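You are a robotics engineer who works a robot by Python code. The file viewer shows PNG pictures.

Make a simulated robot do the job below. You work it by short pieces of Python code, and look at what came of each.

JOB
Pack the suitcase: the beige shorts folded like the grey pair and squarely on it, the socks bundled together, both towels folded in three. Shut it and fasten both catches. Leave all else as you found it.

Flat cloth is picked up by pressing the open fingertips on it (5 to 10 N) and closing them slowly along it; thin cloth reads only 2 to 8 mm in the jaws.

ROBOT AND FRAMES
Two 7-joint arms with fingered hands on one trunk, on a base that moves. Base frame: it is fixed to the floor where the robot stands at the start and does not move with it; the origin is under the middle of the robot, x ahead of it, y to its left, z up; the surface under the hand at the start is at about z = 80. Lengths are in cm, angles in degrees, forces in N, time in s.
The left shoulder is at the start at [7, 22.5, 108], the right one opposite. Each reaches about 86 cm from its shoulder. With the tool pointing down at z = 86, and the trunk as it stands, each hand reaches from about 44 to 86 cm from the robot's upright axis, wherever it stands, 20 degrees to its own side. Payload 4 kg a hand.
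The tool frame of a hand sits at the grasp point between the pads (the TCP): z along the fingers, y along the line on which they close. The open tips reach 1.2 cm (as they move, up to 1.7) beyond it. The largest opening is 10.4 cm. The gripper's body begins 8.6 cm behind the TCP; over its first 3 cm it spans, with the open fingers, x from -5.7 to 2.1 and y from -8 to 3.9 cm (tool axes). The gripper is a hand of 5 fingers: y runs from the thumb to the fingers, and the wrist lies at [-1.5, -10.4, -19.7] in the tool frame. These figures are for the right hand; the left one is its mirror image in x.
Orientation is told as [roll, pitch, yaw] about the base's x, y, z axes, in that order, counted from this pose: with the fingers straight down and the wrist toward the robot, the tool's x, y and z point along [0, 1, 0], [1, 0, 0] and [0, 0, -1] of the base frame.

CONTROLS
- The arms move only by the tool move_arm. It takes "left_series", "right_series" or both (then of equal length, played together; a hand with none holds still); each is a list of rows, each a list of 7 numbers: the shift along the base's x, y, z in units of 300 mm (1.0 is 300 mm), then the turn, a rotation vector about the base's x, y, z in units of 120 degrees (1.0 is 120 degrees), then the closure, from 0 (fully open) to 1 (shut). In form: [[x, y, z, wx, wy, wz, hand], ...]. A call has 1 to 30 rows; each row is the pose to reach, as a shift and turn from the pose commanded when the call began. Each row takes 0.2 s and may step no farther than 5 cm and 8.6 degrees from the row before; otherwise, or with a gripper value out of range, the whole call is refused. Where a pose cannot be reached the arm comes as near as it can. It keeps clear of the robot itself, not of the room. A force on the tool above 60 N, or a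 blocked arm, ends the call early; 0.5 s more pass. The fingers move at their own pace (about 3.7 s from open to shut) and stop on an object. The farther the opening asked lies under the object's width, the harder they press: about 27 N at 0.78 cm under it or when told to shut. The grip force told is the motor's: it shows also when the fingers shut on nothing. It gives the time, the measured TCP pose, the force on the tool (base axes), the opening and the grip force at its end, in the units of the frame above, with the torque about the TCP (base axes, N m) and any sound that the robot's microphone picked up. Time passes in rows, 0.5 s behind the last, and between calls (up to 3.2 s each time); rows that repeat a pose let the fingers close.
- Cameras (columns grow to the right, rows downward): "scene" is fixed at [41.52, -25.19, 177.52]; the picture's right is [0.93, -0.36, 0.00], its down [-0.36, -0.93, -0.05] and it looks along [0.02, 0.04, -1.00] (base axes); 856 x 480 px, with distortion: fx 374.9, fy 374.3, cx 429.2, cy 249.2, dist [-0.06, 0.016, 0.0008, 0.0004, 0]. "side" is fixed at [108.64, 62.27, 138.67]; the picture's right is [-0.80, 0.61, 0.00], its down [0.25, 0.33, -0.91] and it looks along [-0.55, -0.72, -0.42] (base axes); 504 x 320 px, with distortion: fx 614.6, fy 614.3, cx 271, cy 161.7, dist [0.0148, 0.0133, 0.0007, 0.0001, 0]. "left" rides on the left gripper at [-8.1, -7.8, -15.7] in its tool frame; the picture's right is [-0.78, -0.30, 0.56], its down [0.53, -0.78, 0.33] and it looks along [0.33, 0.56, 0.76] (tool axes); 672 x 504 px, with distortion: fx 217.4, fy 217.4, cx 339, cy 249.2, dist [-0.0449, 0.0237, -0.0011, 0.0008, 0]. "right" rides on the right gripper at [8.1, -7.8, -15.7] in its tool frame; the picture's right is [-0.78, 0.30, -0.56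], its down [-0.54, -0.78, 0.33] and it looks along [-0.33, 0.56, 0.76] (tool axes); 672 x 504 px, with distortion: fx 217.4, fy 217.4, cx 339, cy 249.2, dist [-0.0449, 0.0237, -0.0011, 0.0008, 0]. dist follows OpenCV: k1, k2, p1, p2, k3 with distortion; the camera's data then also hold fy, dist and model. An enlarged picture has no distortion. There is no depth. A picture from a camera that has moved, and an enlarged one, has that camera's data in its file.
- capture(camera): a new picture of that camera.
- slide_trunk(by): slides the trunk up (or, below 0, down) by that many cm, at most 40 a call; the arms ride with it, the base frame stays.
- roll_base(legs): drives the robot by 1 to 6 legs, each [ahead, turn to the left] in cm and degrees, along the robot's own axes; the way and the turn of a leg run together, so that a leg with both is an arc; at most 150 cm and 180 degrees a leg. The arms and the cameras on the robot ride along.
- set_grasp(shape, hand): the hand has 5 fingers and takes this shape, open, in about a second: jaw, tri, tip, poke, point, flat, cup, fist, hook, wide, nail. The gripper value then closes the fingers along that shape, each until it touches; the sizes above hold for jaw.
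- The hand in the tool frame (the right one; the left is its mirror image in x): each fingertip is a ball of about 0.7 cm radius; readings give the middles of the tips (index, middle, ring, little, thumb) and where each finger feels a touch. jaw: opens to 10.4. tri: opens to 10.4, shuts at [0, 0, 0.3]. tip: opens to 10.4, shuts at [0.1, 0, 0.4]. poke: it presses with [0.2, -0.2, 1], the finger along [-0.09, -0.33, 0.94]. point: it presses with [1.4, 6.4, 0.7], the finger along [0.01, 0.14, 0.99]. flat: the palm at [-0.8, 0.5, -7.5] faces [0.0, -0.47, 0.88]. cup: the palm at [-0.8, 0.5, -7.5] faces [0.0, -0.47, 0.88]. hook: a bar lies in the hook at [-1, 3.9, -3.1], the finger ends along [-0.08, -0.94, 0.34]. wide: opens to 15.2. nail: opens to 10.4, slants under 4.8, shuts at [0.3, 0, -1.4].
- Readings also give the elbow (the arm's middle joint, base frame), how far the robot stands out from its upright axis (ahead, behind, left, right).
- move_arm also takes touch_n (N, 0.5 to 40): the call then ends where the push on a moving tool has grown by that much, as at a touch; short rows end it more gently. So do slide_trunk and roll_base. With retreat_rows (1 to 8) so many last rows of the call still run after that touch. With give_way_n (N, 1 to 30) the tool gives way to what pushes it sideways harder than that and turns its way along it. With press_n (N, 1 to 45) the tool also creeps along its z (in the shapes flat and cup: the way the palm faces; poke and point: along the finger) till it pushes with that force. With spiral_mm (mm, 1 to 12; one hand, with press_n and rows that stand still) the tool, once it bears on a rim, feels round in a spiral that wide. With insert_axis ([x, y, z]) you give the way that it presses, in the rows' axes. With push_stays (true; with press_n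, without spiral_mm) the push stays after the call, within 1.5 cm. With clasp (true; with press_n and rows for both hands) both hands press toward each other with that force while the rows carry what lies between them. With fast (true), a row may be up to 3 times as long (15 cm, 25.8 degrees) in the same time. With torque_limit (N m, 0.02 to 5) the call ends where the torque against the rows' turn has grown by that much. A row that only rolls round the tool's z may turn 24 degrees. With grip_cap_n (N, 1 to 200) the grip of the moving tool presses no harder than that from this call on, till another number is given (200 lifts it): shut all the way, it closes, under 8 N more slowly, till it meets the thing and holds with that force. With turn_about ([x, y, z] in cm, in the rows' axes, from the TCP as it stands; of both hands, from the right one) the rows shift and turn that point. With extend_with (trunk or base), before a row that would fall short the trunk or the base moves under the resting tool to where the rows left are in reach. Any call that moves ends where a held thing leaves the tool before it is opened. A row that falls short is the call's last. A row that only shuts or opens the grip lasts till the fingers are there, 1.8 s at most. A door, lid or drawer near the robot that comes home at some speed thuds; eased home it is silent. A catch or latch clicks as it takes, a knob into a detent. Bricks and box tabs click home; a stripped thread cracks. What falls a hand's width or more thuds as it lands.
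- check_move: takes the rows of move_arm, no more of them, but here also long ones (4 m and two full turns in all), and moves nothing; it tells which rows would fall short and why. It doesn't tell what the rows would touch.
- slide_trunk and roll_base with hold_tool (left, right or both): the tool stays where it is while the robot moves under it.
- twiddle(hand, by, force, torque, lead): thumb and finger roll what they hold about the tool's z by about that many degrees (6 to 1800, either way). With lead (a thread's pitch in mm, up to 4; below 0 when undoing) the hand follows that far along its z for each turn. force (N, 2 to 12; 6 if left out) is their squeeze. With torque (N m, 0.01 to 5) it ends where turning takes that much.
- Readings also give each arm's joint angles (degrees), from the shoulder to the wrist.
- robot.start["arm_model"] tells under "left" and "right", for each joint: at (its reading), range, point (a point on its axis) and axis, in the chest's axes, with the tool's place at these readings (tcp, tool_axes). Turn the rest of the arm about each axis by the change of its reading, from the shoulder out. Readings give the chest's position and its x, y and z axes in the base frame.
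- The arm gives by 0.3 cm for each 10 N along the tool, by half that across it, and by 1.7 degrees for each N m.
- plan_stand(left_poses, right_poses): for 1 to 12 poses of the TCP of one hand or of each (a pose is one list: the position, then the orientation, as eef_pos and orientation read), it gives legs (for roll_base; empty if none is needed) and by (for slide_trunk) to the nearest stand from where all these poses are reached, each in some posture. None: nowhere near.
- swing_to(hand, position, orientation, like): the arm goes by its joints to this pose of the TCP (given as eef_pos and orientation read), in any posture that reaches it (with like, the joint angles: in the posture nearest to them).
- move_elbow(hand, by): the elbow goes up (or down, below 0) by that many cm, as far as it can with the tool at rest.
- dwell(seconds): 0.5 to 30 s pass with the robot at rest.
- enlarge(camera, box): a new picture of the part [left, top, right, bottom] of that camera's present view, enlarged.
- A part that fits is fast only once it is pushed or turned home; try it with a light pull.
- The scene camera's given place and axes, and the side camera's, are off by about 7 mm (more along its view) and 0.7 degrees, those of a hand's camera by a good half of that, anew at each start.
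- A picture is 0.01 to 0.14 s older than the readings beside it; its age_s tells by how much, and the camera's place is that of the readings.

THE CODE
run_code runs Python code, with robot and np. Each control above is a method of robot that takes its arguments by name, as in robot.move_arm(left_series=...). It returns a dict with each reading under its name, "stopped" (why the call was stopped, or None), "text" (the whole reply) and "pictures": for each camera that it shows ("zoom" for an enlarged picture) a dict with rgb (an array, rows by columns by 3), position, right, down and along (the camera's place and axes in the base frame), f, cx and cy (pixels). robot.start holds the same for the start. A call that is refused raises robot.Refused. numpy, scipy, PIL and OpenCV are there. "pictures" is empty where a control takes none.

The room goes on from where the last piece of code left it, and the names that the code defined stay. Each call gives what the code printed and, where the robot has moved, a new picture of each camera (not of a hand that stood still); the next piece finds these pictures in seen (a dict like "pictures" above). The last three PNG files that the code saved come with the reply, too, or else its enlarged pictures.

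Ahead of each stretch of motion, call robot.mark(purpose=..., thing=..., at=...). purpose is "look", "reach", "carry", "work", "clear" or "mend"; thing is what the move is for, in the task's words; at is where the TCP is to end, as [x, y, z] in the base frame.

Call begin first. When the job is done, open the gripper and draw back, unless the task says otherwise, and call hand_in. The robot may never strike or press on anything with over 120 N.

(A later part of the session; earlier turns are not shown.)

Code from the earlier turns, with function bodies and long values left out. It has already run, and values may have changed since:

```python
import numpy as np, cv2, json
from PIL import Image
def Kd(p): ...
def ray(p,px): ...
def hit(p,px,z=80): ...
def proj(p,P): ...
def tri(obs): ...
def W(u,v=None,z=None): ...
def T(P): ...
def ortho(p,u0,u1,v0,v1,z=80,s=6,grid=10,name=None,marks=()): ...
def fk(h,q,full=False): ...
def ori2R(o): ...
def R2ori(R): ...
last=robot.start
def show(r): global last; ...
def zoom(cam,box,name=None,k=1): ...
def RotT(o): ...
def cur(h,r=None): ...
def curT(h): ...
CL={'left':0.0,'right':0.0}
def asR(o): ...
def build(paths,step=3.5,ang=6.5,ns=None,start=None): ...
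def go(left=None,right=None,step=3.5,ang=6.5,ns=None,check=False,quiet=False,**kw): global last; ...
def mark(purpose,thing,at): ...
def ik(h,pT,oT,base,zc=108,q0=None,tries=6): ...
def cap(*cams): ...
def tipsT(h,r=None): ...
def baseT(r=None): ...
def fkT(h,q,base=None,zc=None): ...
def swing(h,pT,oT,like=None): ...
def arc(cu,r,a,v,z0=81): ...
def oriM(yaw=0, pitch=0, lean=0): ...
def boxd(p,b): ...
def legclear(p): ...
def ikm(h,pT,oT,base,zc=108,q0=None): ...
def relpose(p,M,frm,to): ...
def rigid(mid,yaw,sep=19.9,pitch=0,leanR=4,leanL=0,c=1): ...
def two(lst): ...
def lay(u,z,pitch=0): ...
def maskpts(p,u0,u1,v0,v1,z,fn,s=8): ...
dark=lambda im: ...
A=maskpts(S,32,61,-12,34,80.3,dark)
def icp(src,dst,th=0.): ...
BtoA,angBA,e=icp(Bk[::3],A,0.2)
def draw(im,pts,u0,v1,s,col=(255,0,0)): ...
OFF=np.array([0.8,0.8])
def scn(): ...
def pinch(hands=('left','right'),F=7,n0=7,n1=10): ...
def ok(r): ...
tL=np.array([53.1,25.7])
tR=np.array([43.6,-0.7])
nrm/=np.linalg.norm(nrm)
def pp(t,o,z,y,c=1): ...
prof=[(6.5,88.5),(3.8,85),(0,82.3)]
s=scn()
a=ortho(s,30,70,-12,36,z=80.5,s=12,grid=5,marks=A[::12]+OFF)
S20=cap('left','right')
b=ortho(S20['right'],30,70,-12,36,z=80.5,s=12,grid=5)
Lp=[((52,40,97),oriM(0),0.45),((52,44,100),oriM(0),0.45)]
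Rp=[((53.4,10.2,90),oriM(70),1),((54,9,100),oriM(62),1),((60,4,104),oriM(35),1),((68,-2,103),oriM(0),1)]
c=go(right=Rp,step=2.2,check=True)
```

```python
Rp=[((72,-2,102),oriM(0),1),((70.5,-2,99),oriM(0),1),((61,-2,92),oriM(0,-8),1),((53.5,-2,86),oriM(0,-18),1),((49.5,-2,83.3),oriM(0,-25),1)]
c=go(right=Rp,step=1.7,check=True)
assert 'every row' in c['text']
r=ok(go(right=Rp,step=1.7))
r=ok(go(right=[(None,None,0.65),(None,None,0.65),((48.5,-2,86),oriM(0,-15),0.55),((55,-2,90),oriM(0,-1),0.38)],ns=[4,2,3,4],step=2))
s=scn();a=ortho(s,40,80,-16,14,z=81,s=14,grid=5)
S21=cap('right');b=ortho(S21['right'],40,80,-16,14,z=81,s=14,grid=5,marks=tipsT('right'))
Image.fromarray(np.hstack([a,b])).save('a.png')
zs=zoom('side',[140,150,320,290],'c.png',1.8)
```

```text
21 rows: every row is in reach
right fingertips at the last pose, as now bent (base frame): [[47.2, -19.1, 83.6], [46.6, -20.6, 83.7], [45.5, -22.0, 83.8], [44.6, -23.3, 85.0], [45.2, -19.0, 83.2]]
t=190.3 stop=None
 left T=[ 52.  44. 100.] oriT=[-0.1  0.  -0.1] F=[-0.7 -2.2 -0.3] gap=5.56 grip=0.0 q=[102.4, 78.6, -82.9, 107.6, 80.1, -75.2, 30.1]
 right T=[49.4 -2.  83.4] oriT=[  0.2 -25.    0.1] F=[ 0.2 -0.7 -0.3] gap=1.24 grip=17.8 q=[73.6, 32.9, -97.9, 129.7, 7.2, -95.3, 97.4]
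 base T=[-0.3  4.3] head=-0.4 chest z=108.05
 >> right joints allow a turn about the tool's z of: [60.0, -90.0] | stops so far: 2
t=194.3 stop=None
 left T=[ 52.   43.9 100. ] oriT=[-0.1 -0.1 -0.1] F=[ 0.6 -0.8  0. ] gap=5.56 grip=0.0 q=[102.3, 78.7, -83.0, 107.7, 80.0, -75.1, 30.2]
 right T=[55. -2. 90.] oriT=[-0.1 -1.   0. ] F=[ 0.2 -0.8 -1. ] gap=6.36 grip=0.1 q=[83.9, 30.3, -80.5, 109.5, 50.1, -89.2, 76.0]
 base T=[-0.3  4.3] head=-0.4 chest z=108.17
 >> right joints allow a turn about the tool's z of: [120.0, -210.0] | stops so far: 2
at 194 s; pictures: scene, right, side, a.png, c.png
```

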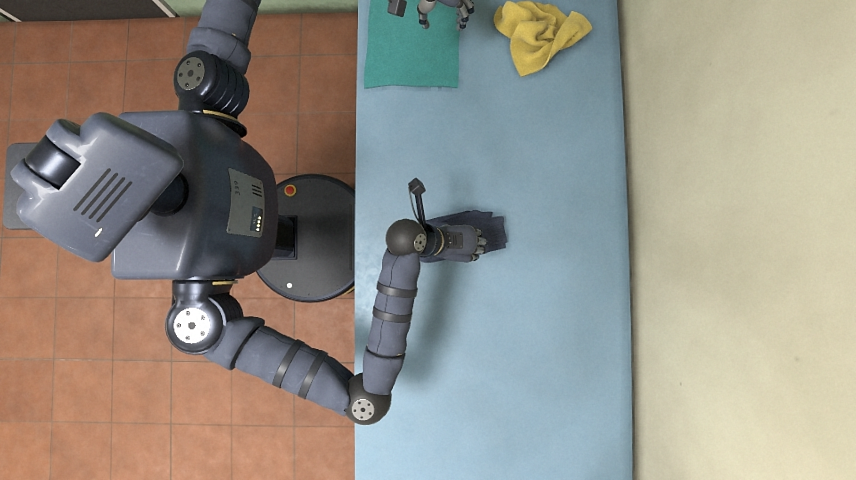

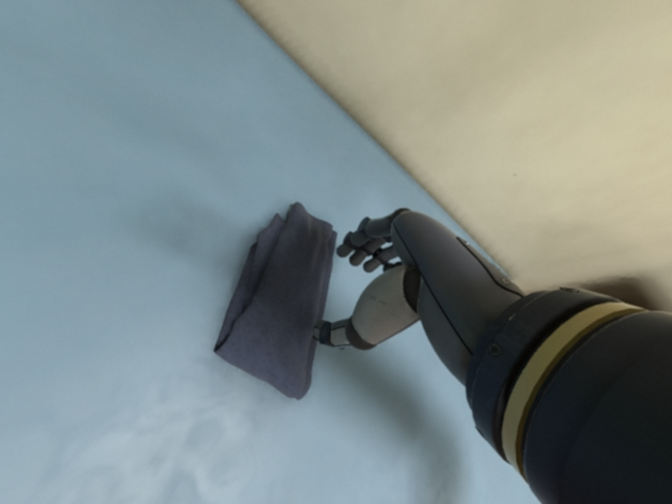

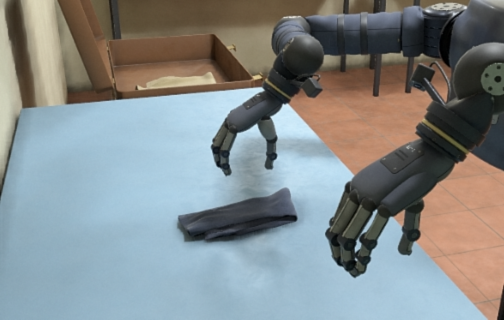

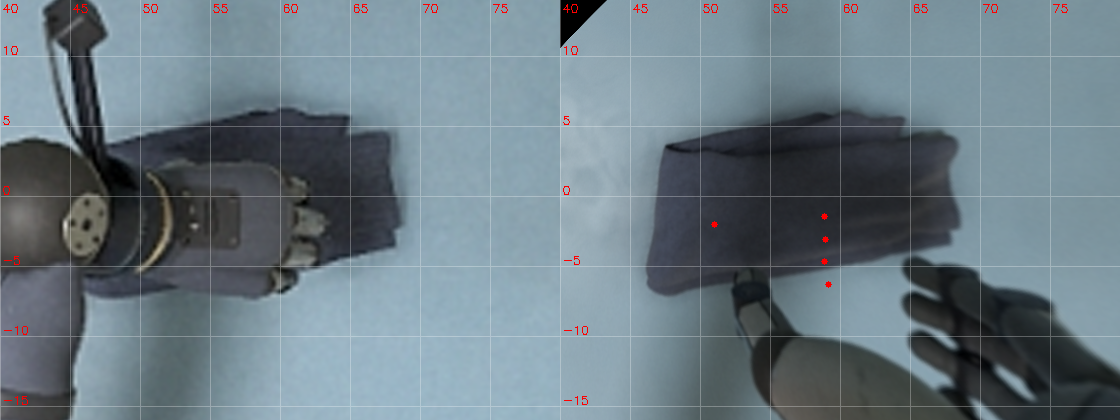

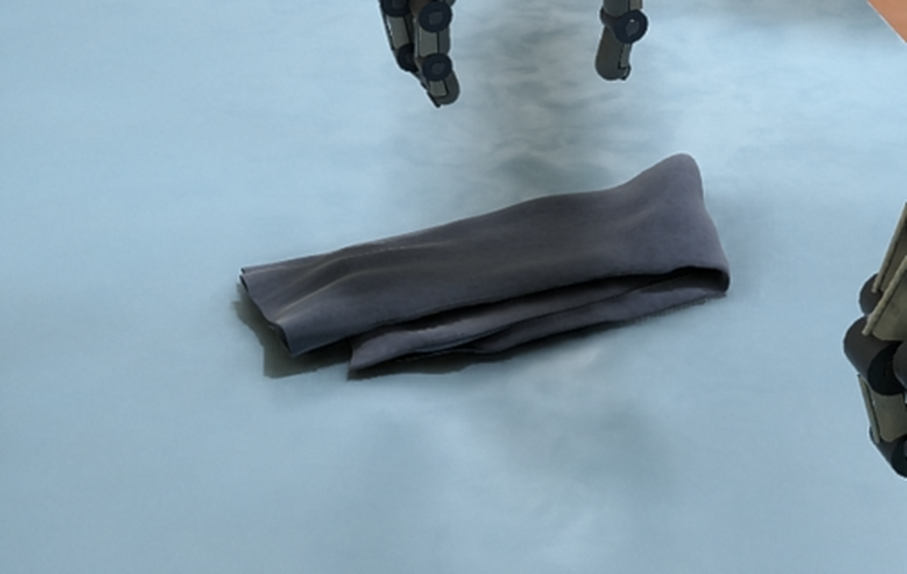

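```python
mark('reach','socks',(57,0.5,82))
r=ok(go(right=[((57,0.5,86),oriM(7,-1),0.3),((57,0.5,83.2),oriM(7,-1),0.3)],step=2,ns=[3,2]))
r=ok(go(right=[(None,None,None),(None,None,1.0),(None,None,1.0)],ns=[9,14,2],press_n=9,grip_cap_n=22))
print(tipsT('right').round(1).tolist())
zs=zoom('side',[140,130,320,270],'c.png',1.8)
```

```text
t=196.3 stop=None
 left T=[ 52.  44. 100.] oriT=[-0.1  0.  -0.1] F=[-0.1 -1.4 -0.4] gap=5.56 grip=0.0 q=[102.3, 78.7, -83.0, 107.7, 80.0, -75.0, 30.2]
 right T=[57.1  0.5 83.2] oriT=[ 0.  -1.   6.8] F=[ 1.3 -1.   0.8] gap=7.32 grip=0.0 q=[78.3, 27.4, -85.2, 102.7, 44.0, -77.9, 71.1]
 base T=[-0.3  4.3] head=-0.4 chest z=108.18
 >> right joints allow a turn about the tool's z of: [130.0, -170.0] | stops so far: 2
t=203.9 stop=None
 left T=[ 52.  44. 100.] oriT=[-0.1 -0.1 -0.1] F=[ 0.5 -2.1  1.1] gap=5.56 grip=0.0 q=[102.3, 78.7, -83.0, 107.7, 80.0, -75.0, 30.2]
 right T=[57.1  0.6 81.8] oriT=[ 0.1 -1.6  6.9] F=[1.4 0.8 8.7] gap=1.6 grip=22.4 q=[76.5, 27.3, -85.8, 102.3, 41.6, -76.5, 71.6]
 base T=[-0.3  4.3] head=-0.4 chest z=108.18
 >> right joints allow a turn about the tool's z of: [130.0, -170.0] | stops so far: 2
[[58.6, 1.3, 81.4], [58.9, -0.4, 81.5], [58.7, -2.0, 81.8], [58.9, -3.6, 82.9], [56.2, 0.6, 81.7]]
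at 204 s; pictures: scene, right, side, c.png
```

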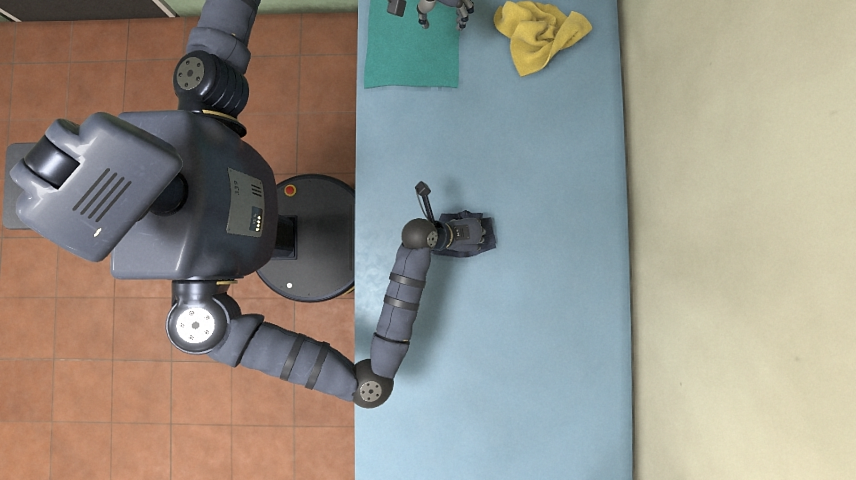

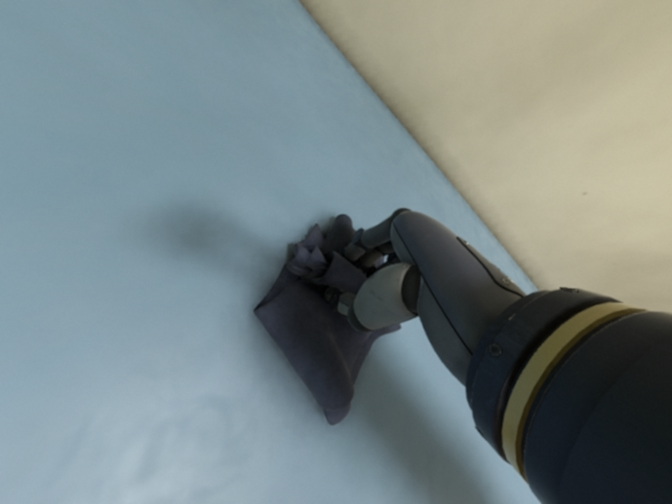

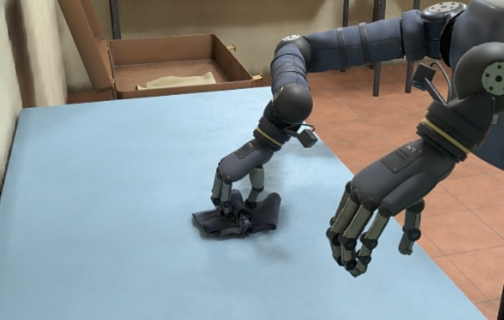

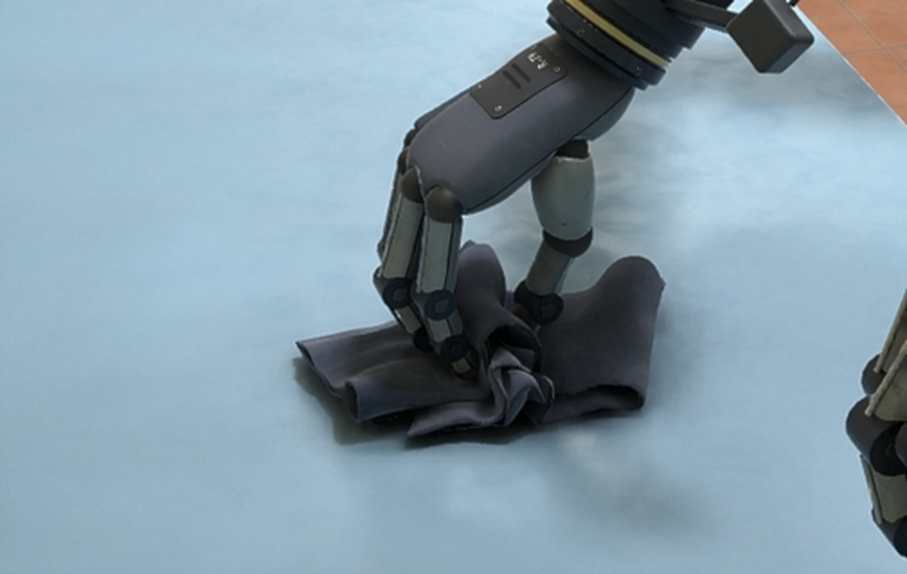

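```python
mark('carry','socks',(63,-127,74))
r=ok(go(right=[((57,0.5,90),oriM(7),1),((55,-4,98),oriM(7),1)],step=1.8))
zs=zoom('side',[160,60,320,220],'c.png',1.8)
za=zoom('right',[230,190,430,390],'a.png')
S22=cap('left');zb=zoom('left',[500,100,672,300],'b.png')
```

```text
t=206.6 stop=None
 left T=[ 52.   43.9 100. ] oriT=[-0.1  0.  -0.1] F=[ 0.5 -1.5  1.6] gap=5.56 grip=0.1 q=[102.4, 78.6, -82.9, 107.6, 80.1, -75.2, 30.1]
 right T=[54.9 -4.1 97.5] oriT=[0.  0.6 6.9] F=[-0.5 -0.3 -0.5] gap=1.0 grip=22.5 q=[90.3, 33.9, -73.6, 108.0, 62.1, -90.1, 63.0]
 base T=[-0.3  4.3] head=-0.4 chest z=108.06
 >> right joints allow a turn about the tool's z of: [140.0, -180.0] | stops so far: 2
at 207 s; pictures: scene, right, side, c.png, a.png, b.png
```

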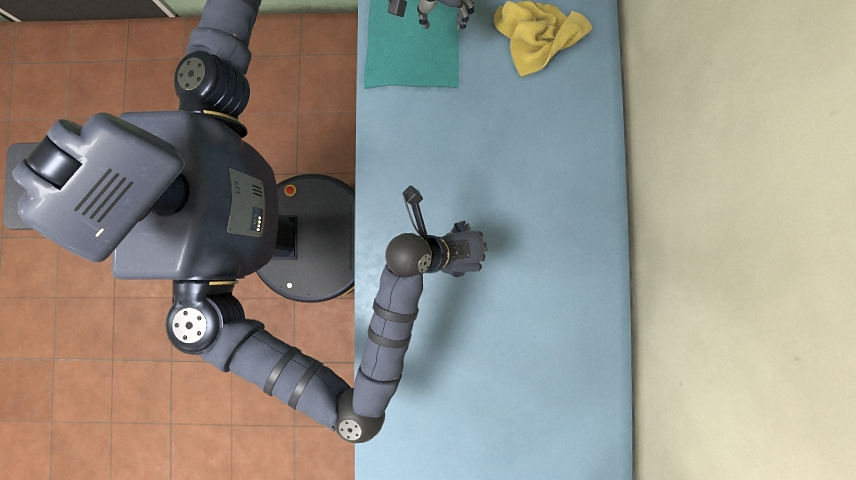

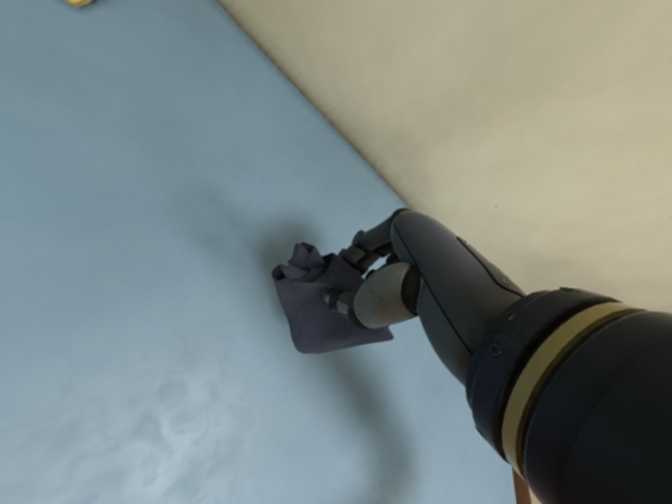

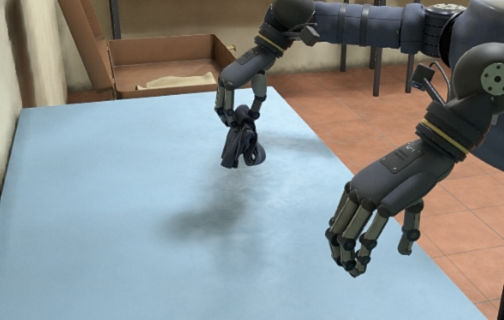

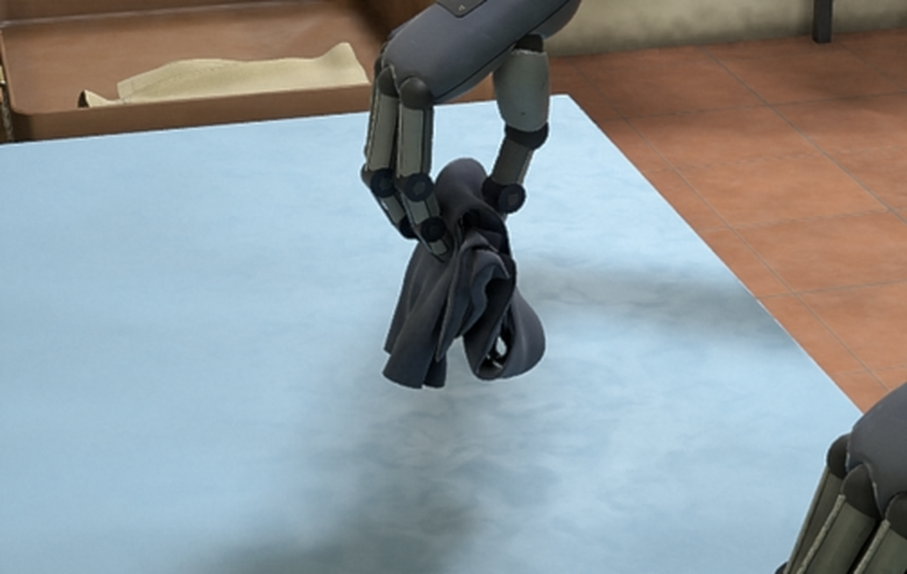

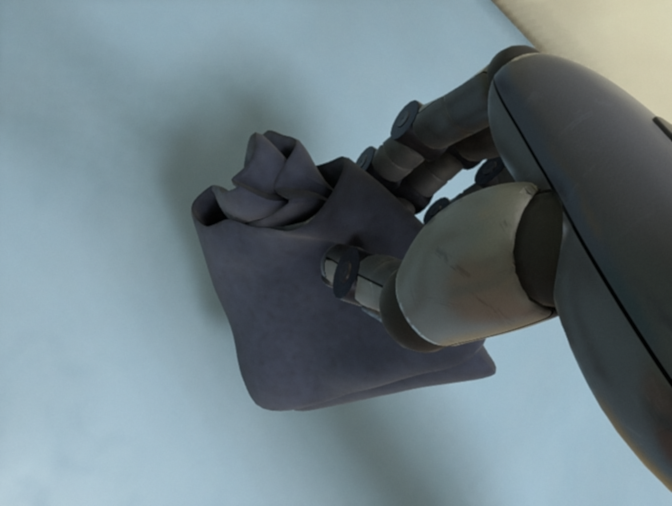

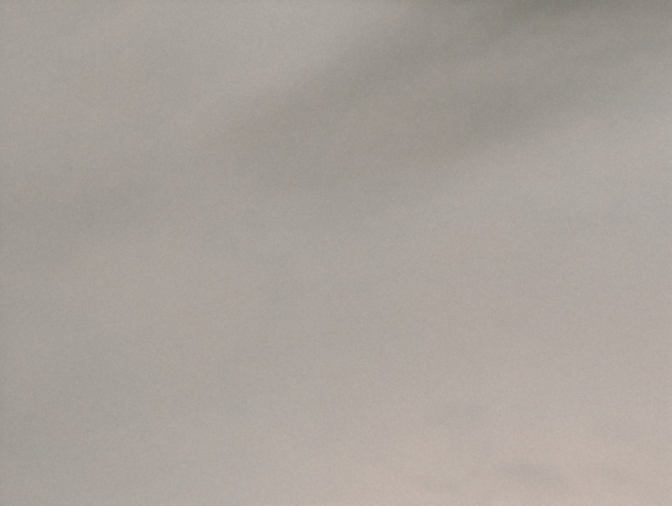

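```python
s=scn();SG=cap('left')['left']
a=ortho(SG,25,102,30,92,z=80.3,s=9,grid=5);b=ortho(s,25,102,30,92,z=80.3,s=9,grid=5)
Image.fromarray(np.hstack([a,b])).save('a.png')
zy=zoom('scene',[480,0,620,84],'b.png',1.3)
B=baseT();d=np.array([-6.5,-95])-B[:2];hd=np.degrees(np.arctan2(d[1],d[0]))
r=ok(show(robot.roll_base(legs=[[0,hd-B[2]],[float(np.linalg.norm(d)),0],[9,-hd]])))
```

```text
t=231.1 stop=None
 left T=[ 53.4 -62.4 100. ] oriT=[-0.1 -0.   0.5] F=[ 0.8 -0.5  0.5] gap=5.56 grip=0.0 q=[102.1, 78.7, -82.7, 107.8, 80.0, -75.2, 30.2]
 right T=[  57.  -110.3   97.5] oriT=[-0.1  0.7  8. ] F=[-0.4 -0.6 -1.1] gap=0.72 grip=22.1 q=[91.0, 34.2, -74.7, 107.9, 62.8, -89.1, 62.9]
 base T=[   1.3 -102.6] head=0.7 chest z=108.12
at 231 s; pictures: scene, right, left, side, a.png, b.png
```

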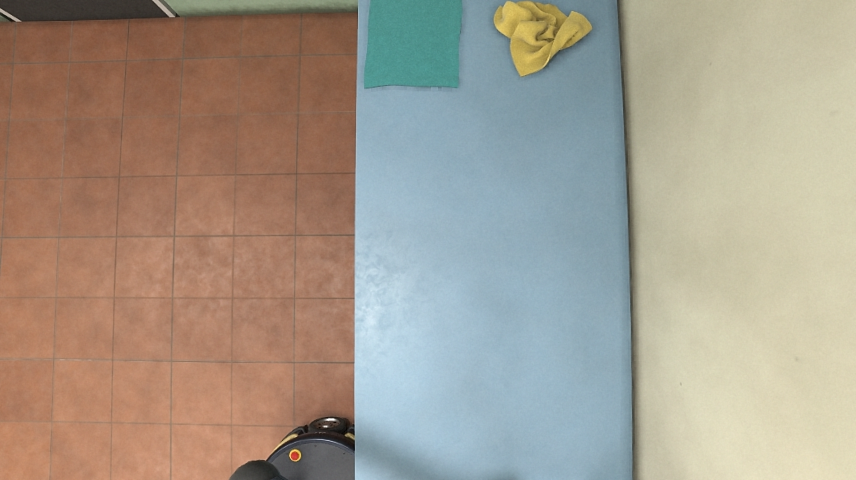

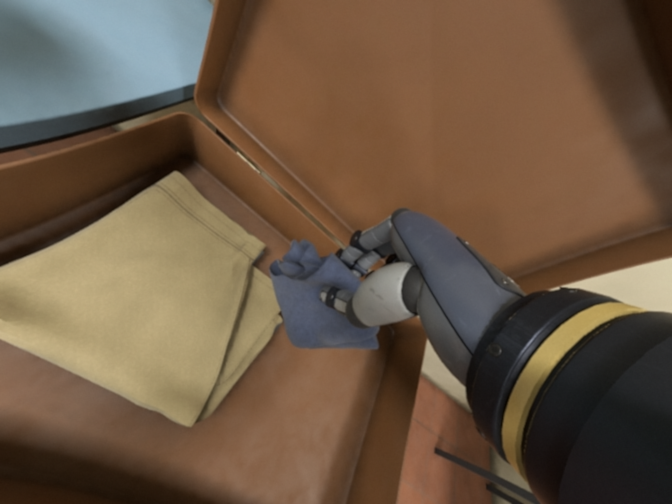

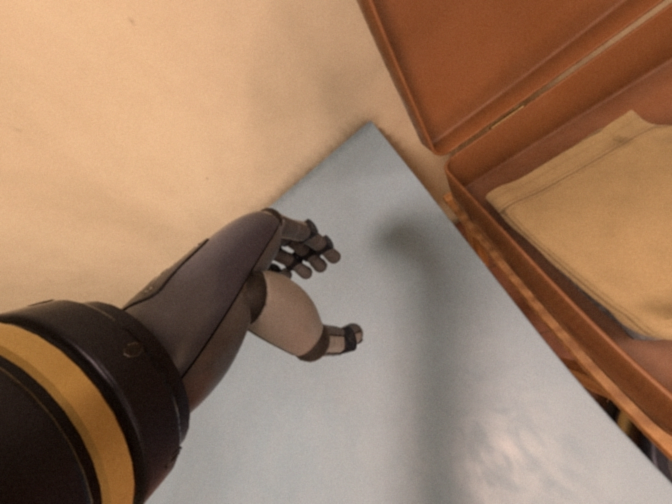

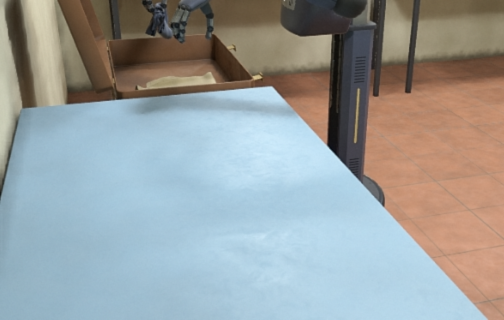

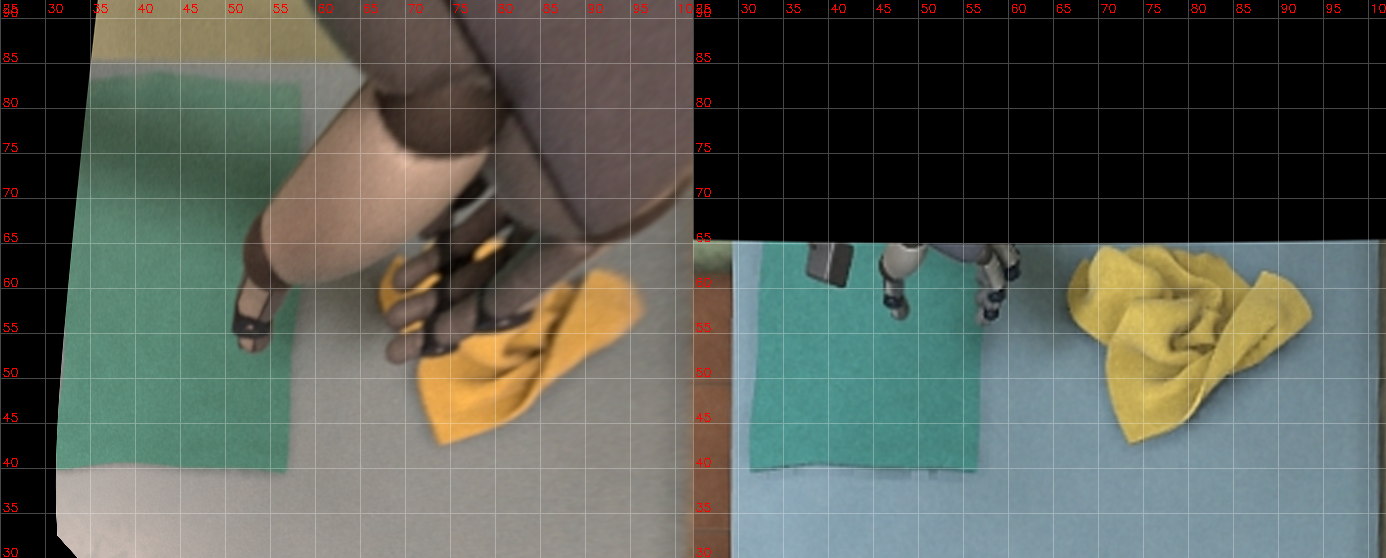

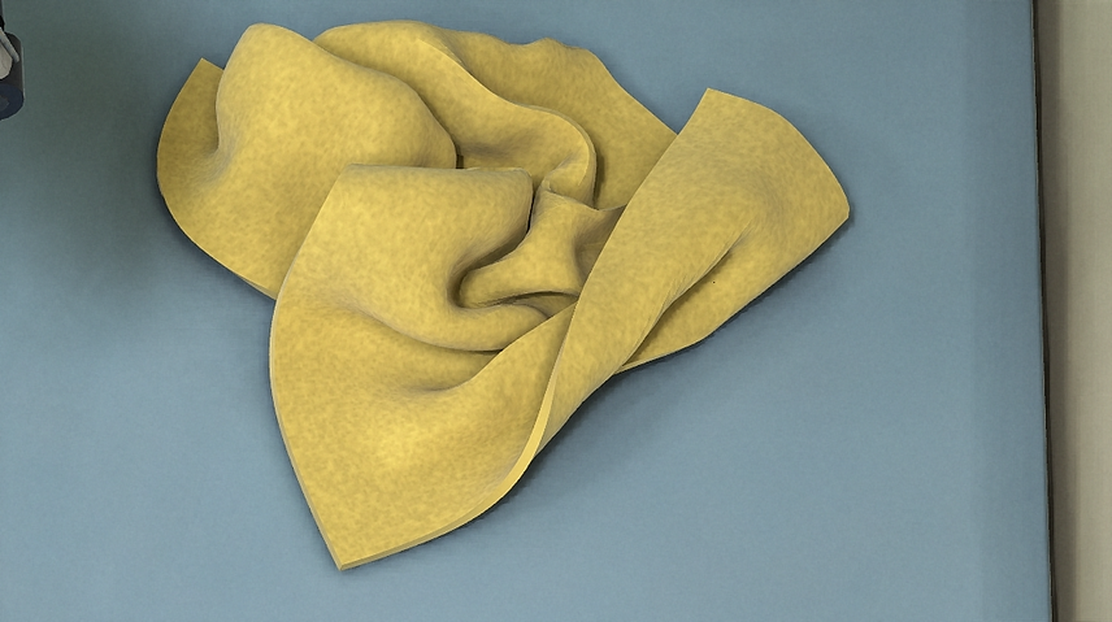

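```python
show(last)
S23=cap('left','right')
a=ortho(S23['right'],28,85,-148,-75,z=69.8,s=9,grid=5)
b=ortho(S23['right'],28,85,-148,-75,z=80.8,s=9,grid=5)
Image.fromarray(np.hstack([a,b])).save('a.png')
za=zoom('right',[230,190,430,390],'b.png')
zs=zoom('side',[60,0,300,150],'c.png',2)
```

```text
t=231.1 stop=None
 left T=[ 53.4 -62.4 100. ] oriT=[-0.1 -0.   0.5] F=[ 0.8 -0.5  0.5] gap=5.56 grip=0.0 q=[102.1, 78.7, -82.7, 107.8, 80.0, -75.2, 30.2]
 right T=[  57.  -110.3   97.5] oriT=[-0.1  0.7  8. ] F=[-0.4 -0.6 -1.1] gap=0.72 grip=22.1 q=[91.0, 34.2, -74.7, 107.9, 62.8, -89.1, 62.9]
 base T=[   1.3 -102.6] head=0.7 chest z=108.12
at 231 s; pictures: a.png, b.png, c.png
```

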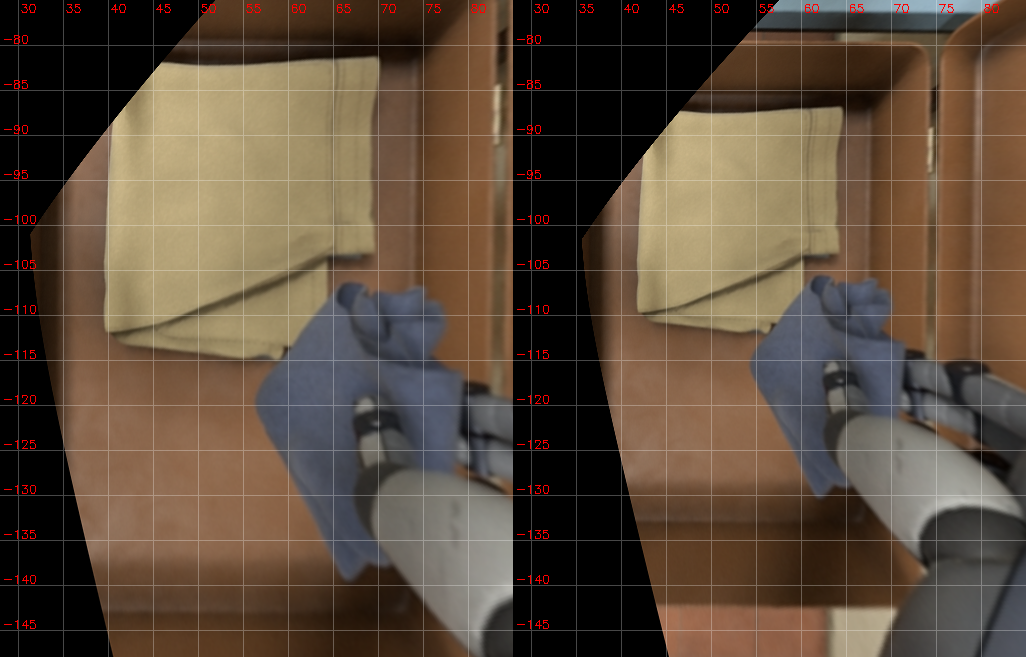

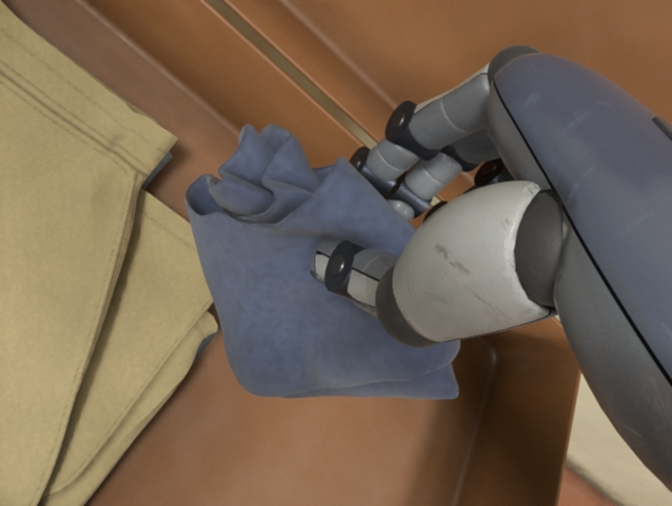

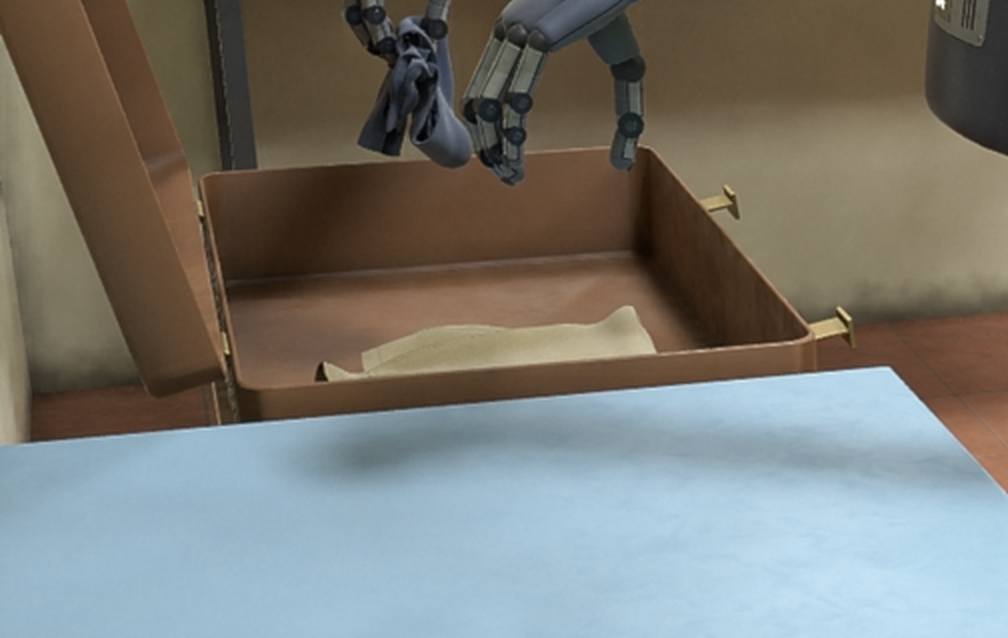

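```python
CL['right']=1.0
mark('carry','socks',(62,-127,74.3))
Rp=[((63,-125,88),oriM(0,-12),1),((66,-127,81),oriM(0,-22),1),((65.5,-127,78.6),oriM(0,-28),1),((63.2,-127,76),oriM(0,-33),1),((62,-127,74.3),oriM(0,-35),1)]
c=go(right=Rp,step=2,ns=[0,0,2,3,2],check=True)
assert 'every row' in c['text']
r=ok(go(right=Rp,step=2,ns=[0,0,2,3,2]))
print(T(r['right_elbow']).round(0))
za=zoom('right',[200,150,440,390],'a.png')
zs=zoom('side',[90,10,270,120],'c.png',2)
```

```text
21 rows: every row is in reach
right fingertips at the last pose, as now bent (base frame): [[15.4, -140.5, 74.6], [14.5, -142.1, 74.7], [13.4, -143.4, 74.7], [12.3, -144.7, 75.7], [13.4, -140.0, 73.4]]
t=236.4 stop=None
 left T=[ 53.5 -62.4 100. ] oriT=[-0.1  0.   0.6] F=[-0.7 -0.3  0.9] gap=5.56 grip=0.0 q=[102.2, 78.6, -82.6, 107.7, 80.0, -75.3, 30.2]
 right T=[  62.  -127.    74.2] oriT=[  0.3 -34.7  -0.1] F=[0.7 1.2 1. ] gap=0.68 grip=22.3 q=[46.3, 56.8, -79.4, 107.9, -21.3, -51.3, 98.1]
 base T=[   1.3 -102.6] head=0.7 chest z=108.04
 >> right joints allow a turn about the tool's z of: [130.0, -310.0] | stops so far: 2
[  24. -151.   95.]
at 237 s; pictures: scene, right, side, a.png, c.png
```

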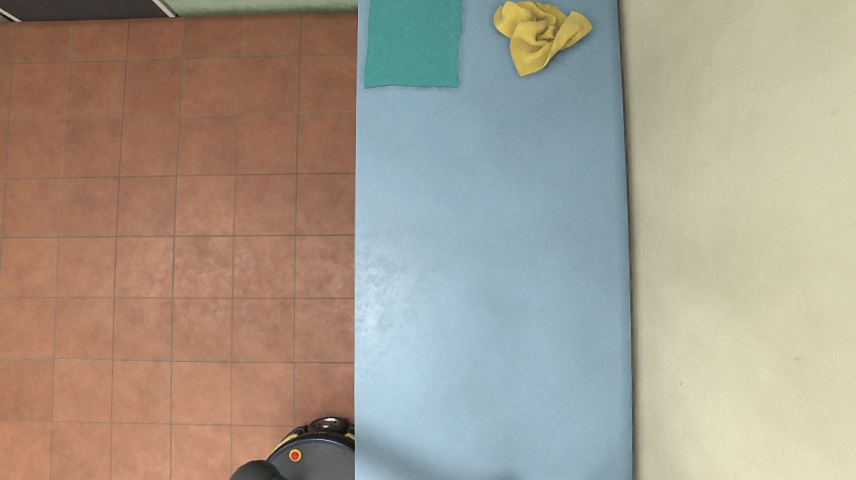

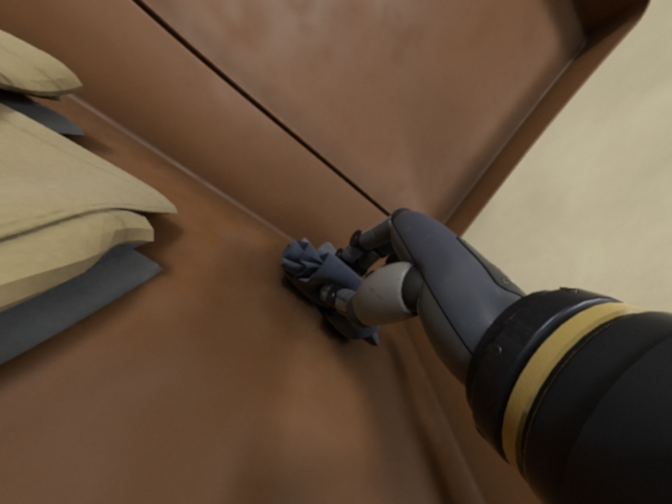

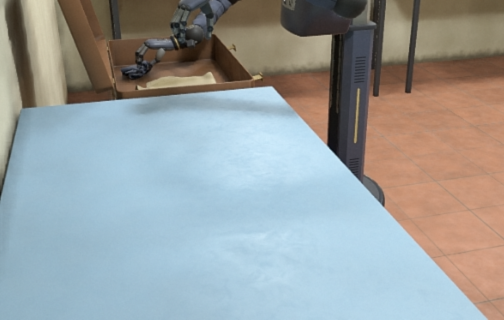

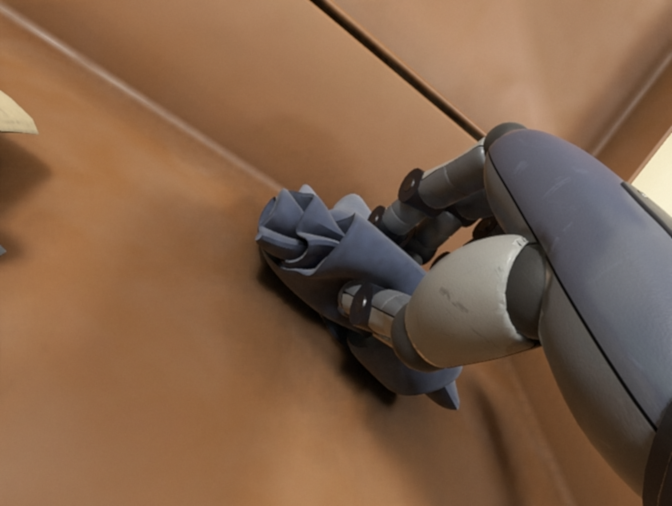

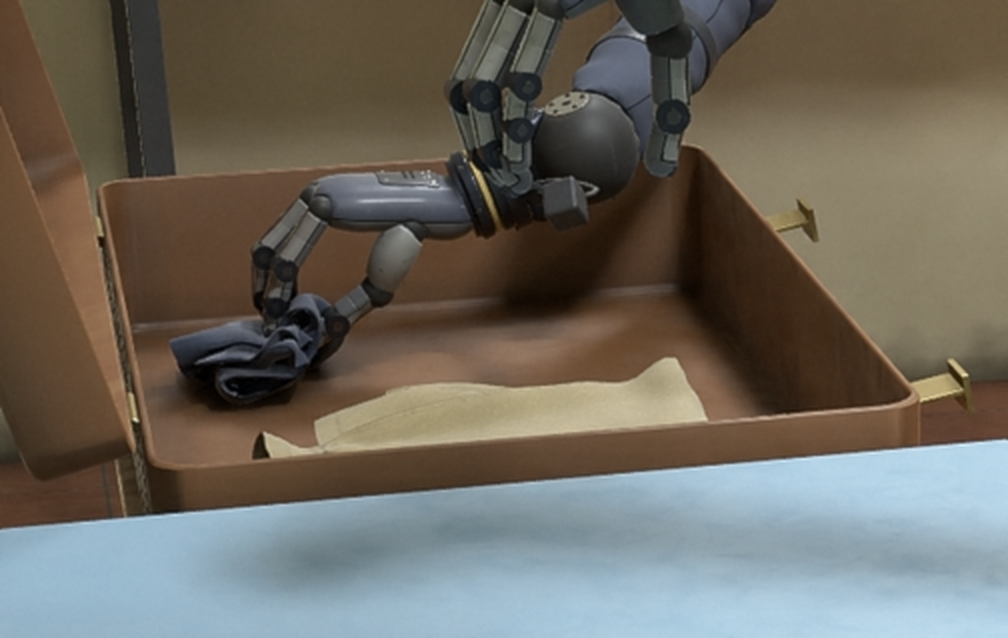

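```python
mark('clear','socks',(56,-124,98))
Rp=[((61.6,-127,74.8),None,0.62),(None,None,0.62),((58.5,-127,78),oriM(0,-28),0.55),((57,-126,86),oriM(0,-12),0.45),((56,-124,98),oriM(0,0),0.45)]
r=ok(go(right=Rp,step=2.6,ns=[5,2,3,0,0]))
S24=cap('right')
ortho(S24['right'],28,85,-148,-75,z=72.5,s=9,grid=5,name='b.png')
za=zoom('right',[170,190,370,370],'a.png',1.3)
zs=zoom('side',[90,30,210,110],'c.png',2)
```

```text
t=240.9 stop=None
 left T=[ 53.5 -62.4 100. ] oriT=[-0.1  0.   0.6] F=[0.1 0.4 0.9] gap=5.56 grip=0.0 q=[102.1, 78.7, -82.6, 107.8, 80.0, -75.3, 30.2]
 right T=[  56.  -124.    98.1] oriT=[-0.  -0.3 -0.1] F=[ 0.5 -0.8 -0.8] gap=5.68 grip=0.1 q=[86.8, 54.4, -67.8, 115.2, 64.4, -89.0, 57.0]
 base T=[   1.3 -102.6] head=0.7 chest z=108.08
 >> right joints allow a turn about the tool's z of: [140.0, -200.0] | stops so far: 2
at 241 s; pictures: scene, right, side, b.png, a.png, c.png
```

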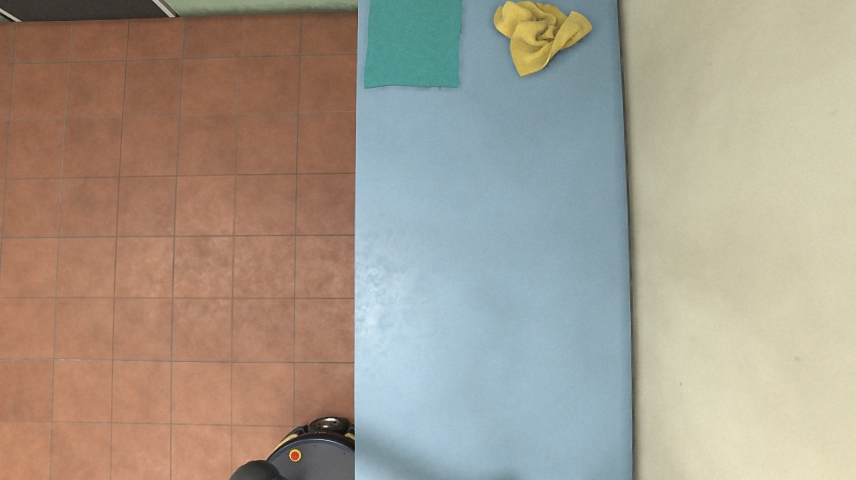

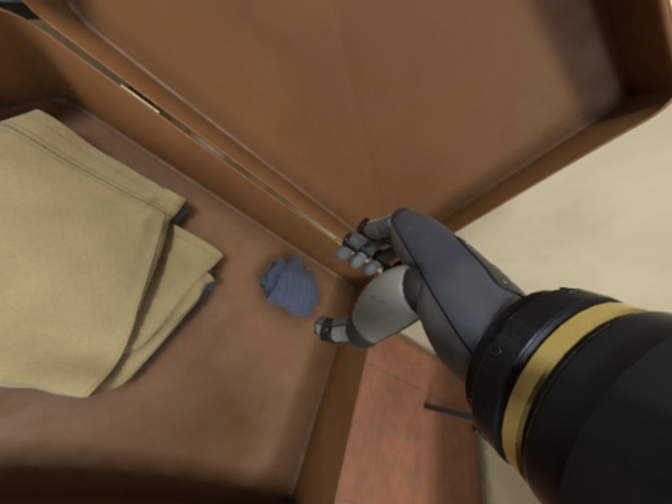

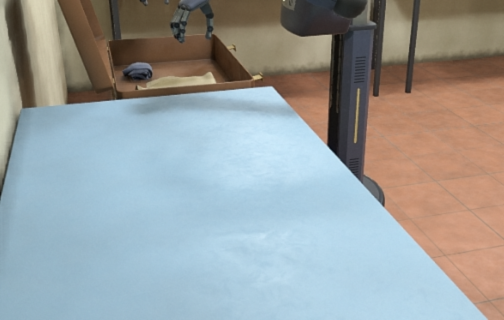

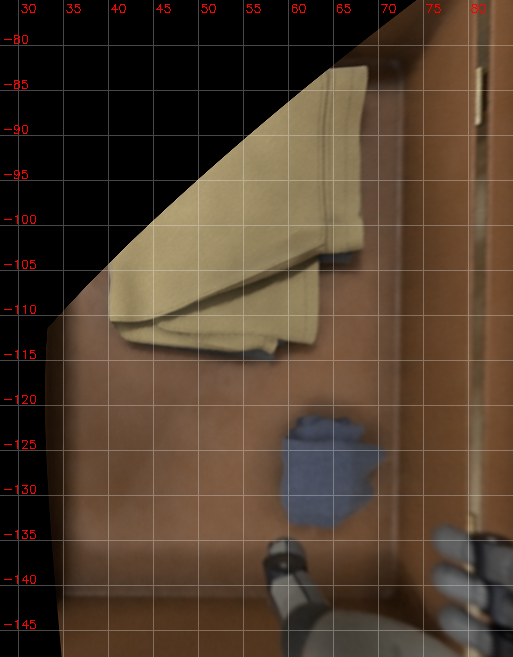

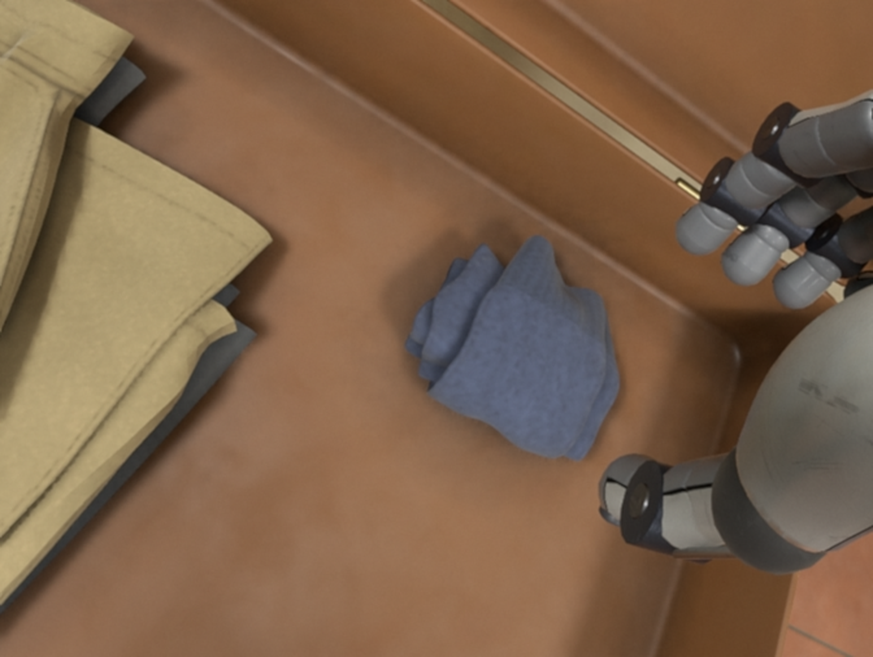

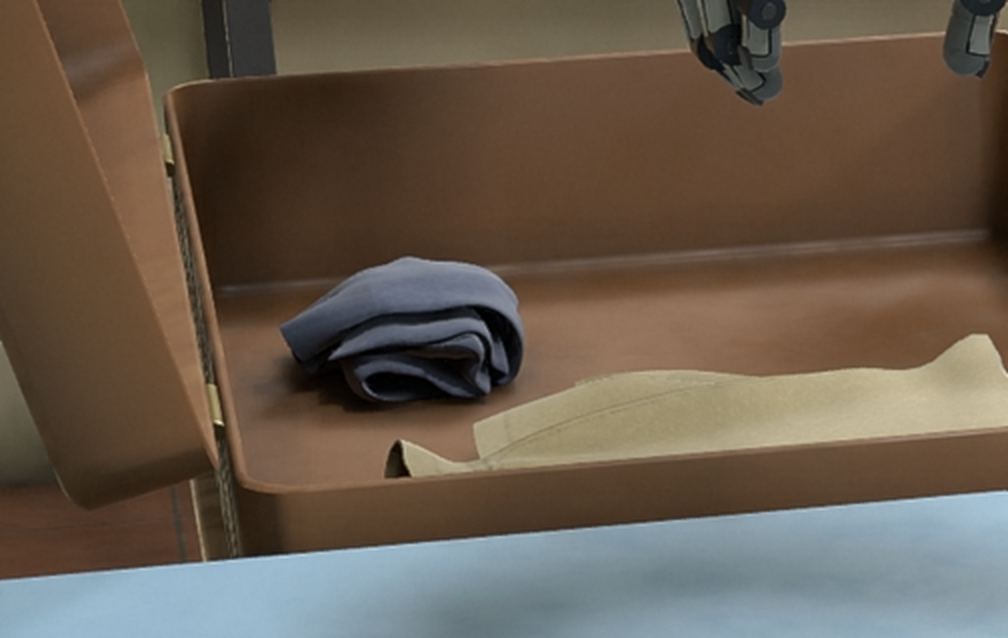

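```python
qL=[90,10,-92,75,60,-95,100];qR=[76,25,-65,60,80,-70,-10]
res=[]
for bu in (-2,3):
  for bv in (0,7,14):
    for hd in (40,50,60):
        m=[]
        for z in (81.5,109):
            m.append(ikm('left',(34.9,53.8,z),oriM(87.7),(bu,bv,hd),108,qL)[0]);m.append(ikm('right',(54.8,53,z),oriM(87.7,0,4),(bu,bv,hd),108,qR)[0])
        res.append((min(m),bu,bv,hd,m))
res.sort(key=lambda x:-x[0])
for x in res[:8]: print(x)
for p in [(74,111),(48,83),(62,81.5)]:
    print(p,ikm('left',(p[0],17,p[1]),oriM(0),(2,7,0),108,qL),ikm('right',(p[0],-3,p[1]),oriM(0,0,4),(2,7,0),108,qL))
```

```text
(23.9, 3, 7, 50, [24.6, 49.1, 23.9, 29.8])
(23.8, 3, 14, 50, [24.4, 54.6, 23.8, 28.3])
(23.7, 3, 14, 40, [24.4, 45.3, 23.7, 30.9])
(23.6, -2, 14, 40, [24.4, 43.4, 23.6, 30.8])
(23.5, 3, 7, 40, [24.4, 31.7, 23.8, 23.5])
(22.7, 3, 0, 60, [27.2, 53.0, 22.7, 32.6])
(22.4, -2, 7, 50, [24.6, 47.3, 22.4, 32.0])
(22.4, 3, 7, 60, [24.7, 55.2, 22.4, 28.0])
(74, 111) (31.2, array([107.,  12., -76.,  48.,  69., -84.,  35.]), array([ 40.,  34., 118.])) (31.7, array([105.,  14., -73.,  49.,  69., -83.,  36.]), array([ 40., -21., 117.]))
(48, 83) (14.7, array([ 88.,  40., -99., 129.,  45., -84.,  94.]), array([ 35.,  49., 107.])) (13.8, array([ 86.,  43., -98., 130.,  44., -81.,  94.]), array([ 34., -37., 106.]))
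(62, 81.5) (44.6, array([ 87.,  33., -98.,  99.,  50., -69.,  77.]), array([ 38.,  46., 106.])) (43.9, array([ 86.,  35., -96., 100.,  50., -66.,  77.]), array([ 37., -33., 106.]))
at 241 s; pictures: none, as the robot has not moved
```

```python
def simlegs(B,legs):
    u,v,h=B;out=[]
    for d,a in legs:
        for i in range(50):
            h+=a/100;u+=d/50*np.cos(np.radians(h));v+=d/50*np.sin(np.radians(h));h+=a/100;out.append((u,v))
    return (round(u,1),round(v,1),round(h,1)),round(min(legclear(p) for p in out),1)
legs=[[-10,88],[106,0],[12,-40.5]]
print(simlegs(baseT(),legs))
mark('reach','green towel',(54.8,53,90))
r=ok(show(robot.roll_base(legs=legs)))
```

```text
((np.float64(1.6), np.float64(8.0), np.float64(48.2)), np.float64(8.2))
t=252.3 stop=None
 left T=[ -2.  73. 100.] oriT=[-0.1  0.  51.8] F=[ 1.   0.3 -1.5] gap=5.56 grip=0.1 q=[101.9, 78.6, -82.4, 107.8, 79.9, -75.3, 30.3]
 right T=[47.5 36.4 98. ] oriT=[ 0.  -0.4 51.1] F=[ 0.6  1.2 -0.6] gap=5.68 grip=0.1 q=[86.6, 54.3, -67.7, 115.3, 64.2, -89.1, 57.1]
 base T=[-3.3  7.7] head=51.8 chest z=108.08
at 252 s; pictures: scene, right, left, side
```

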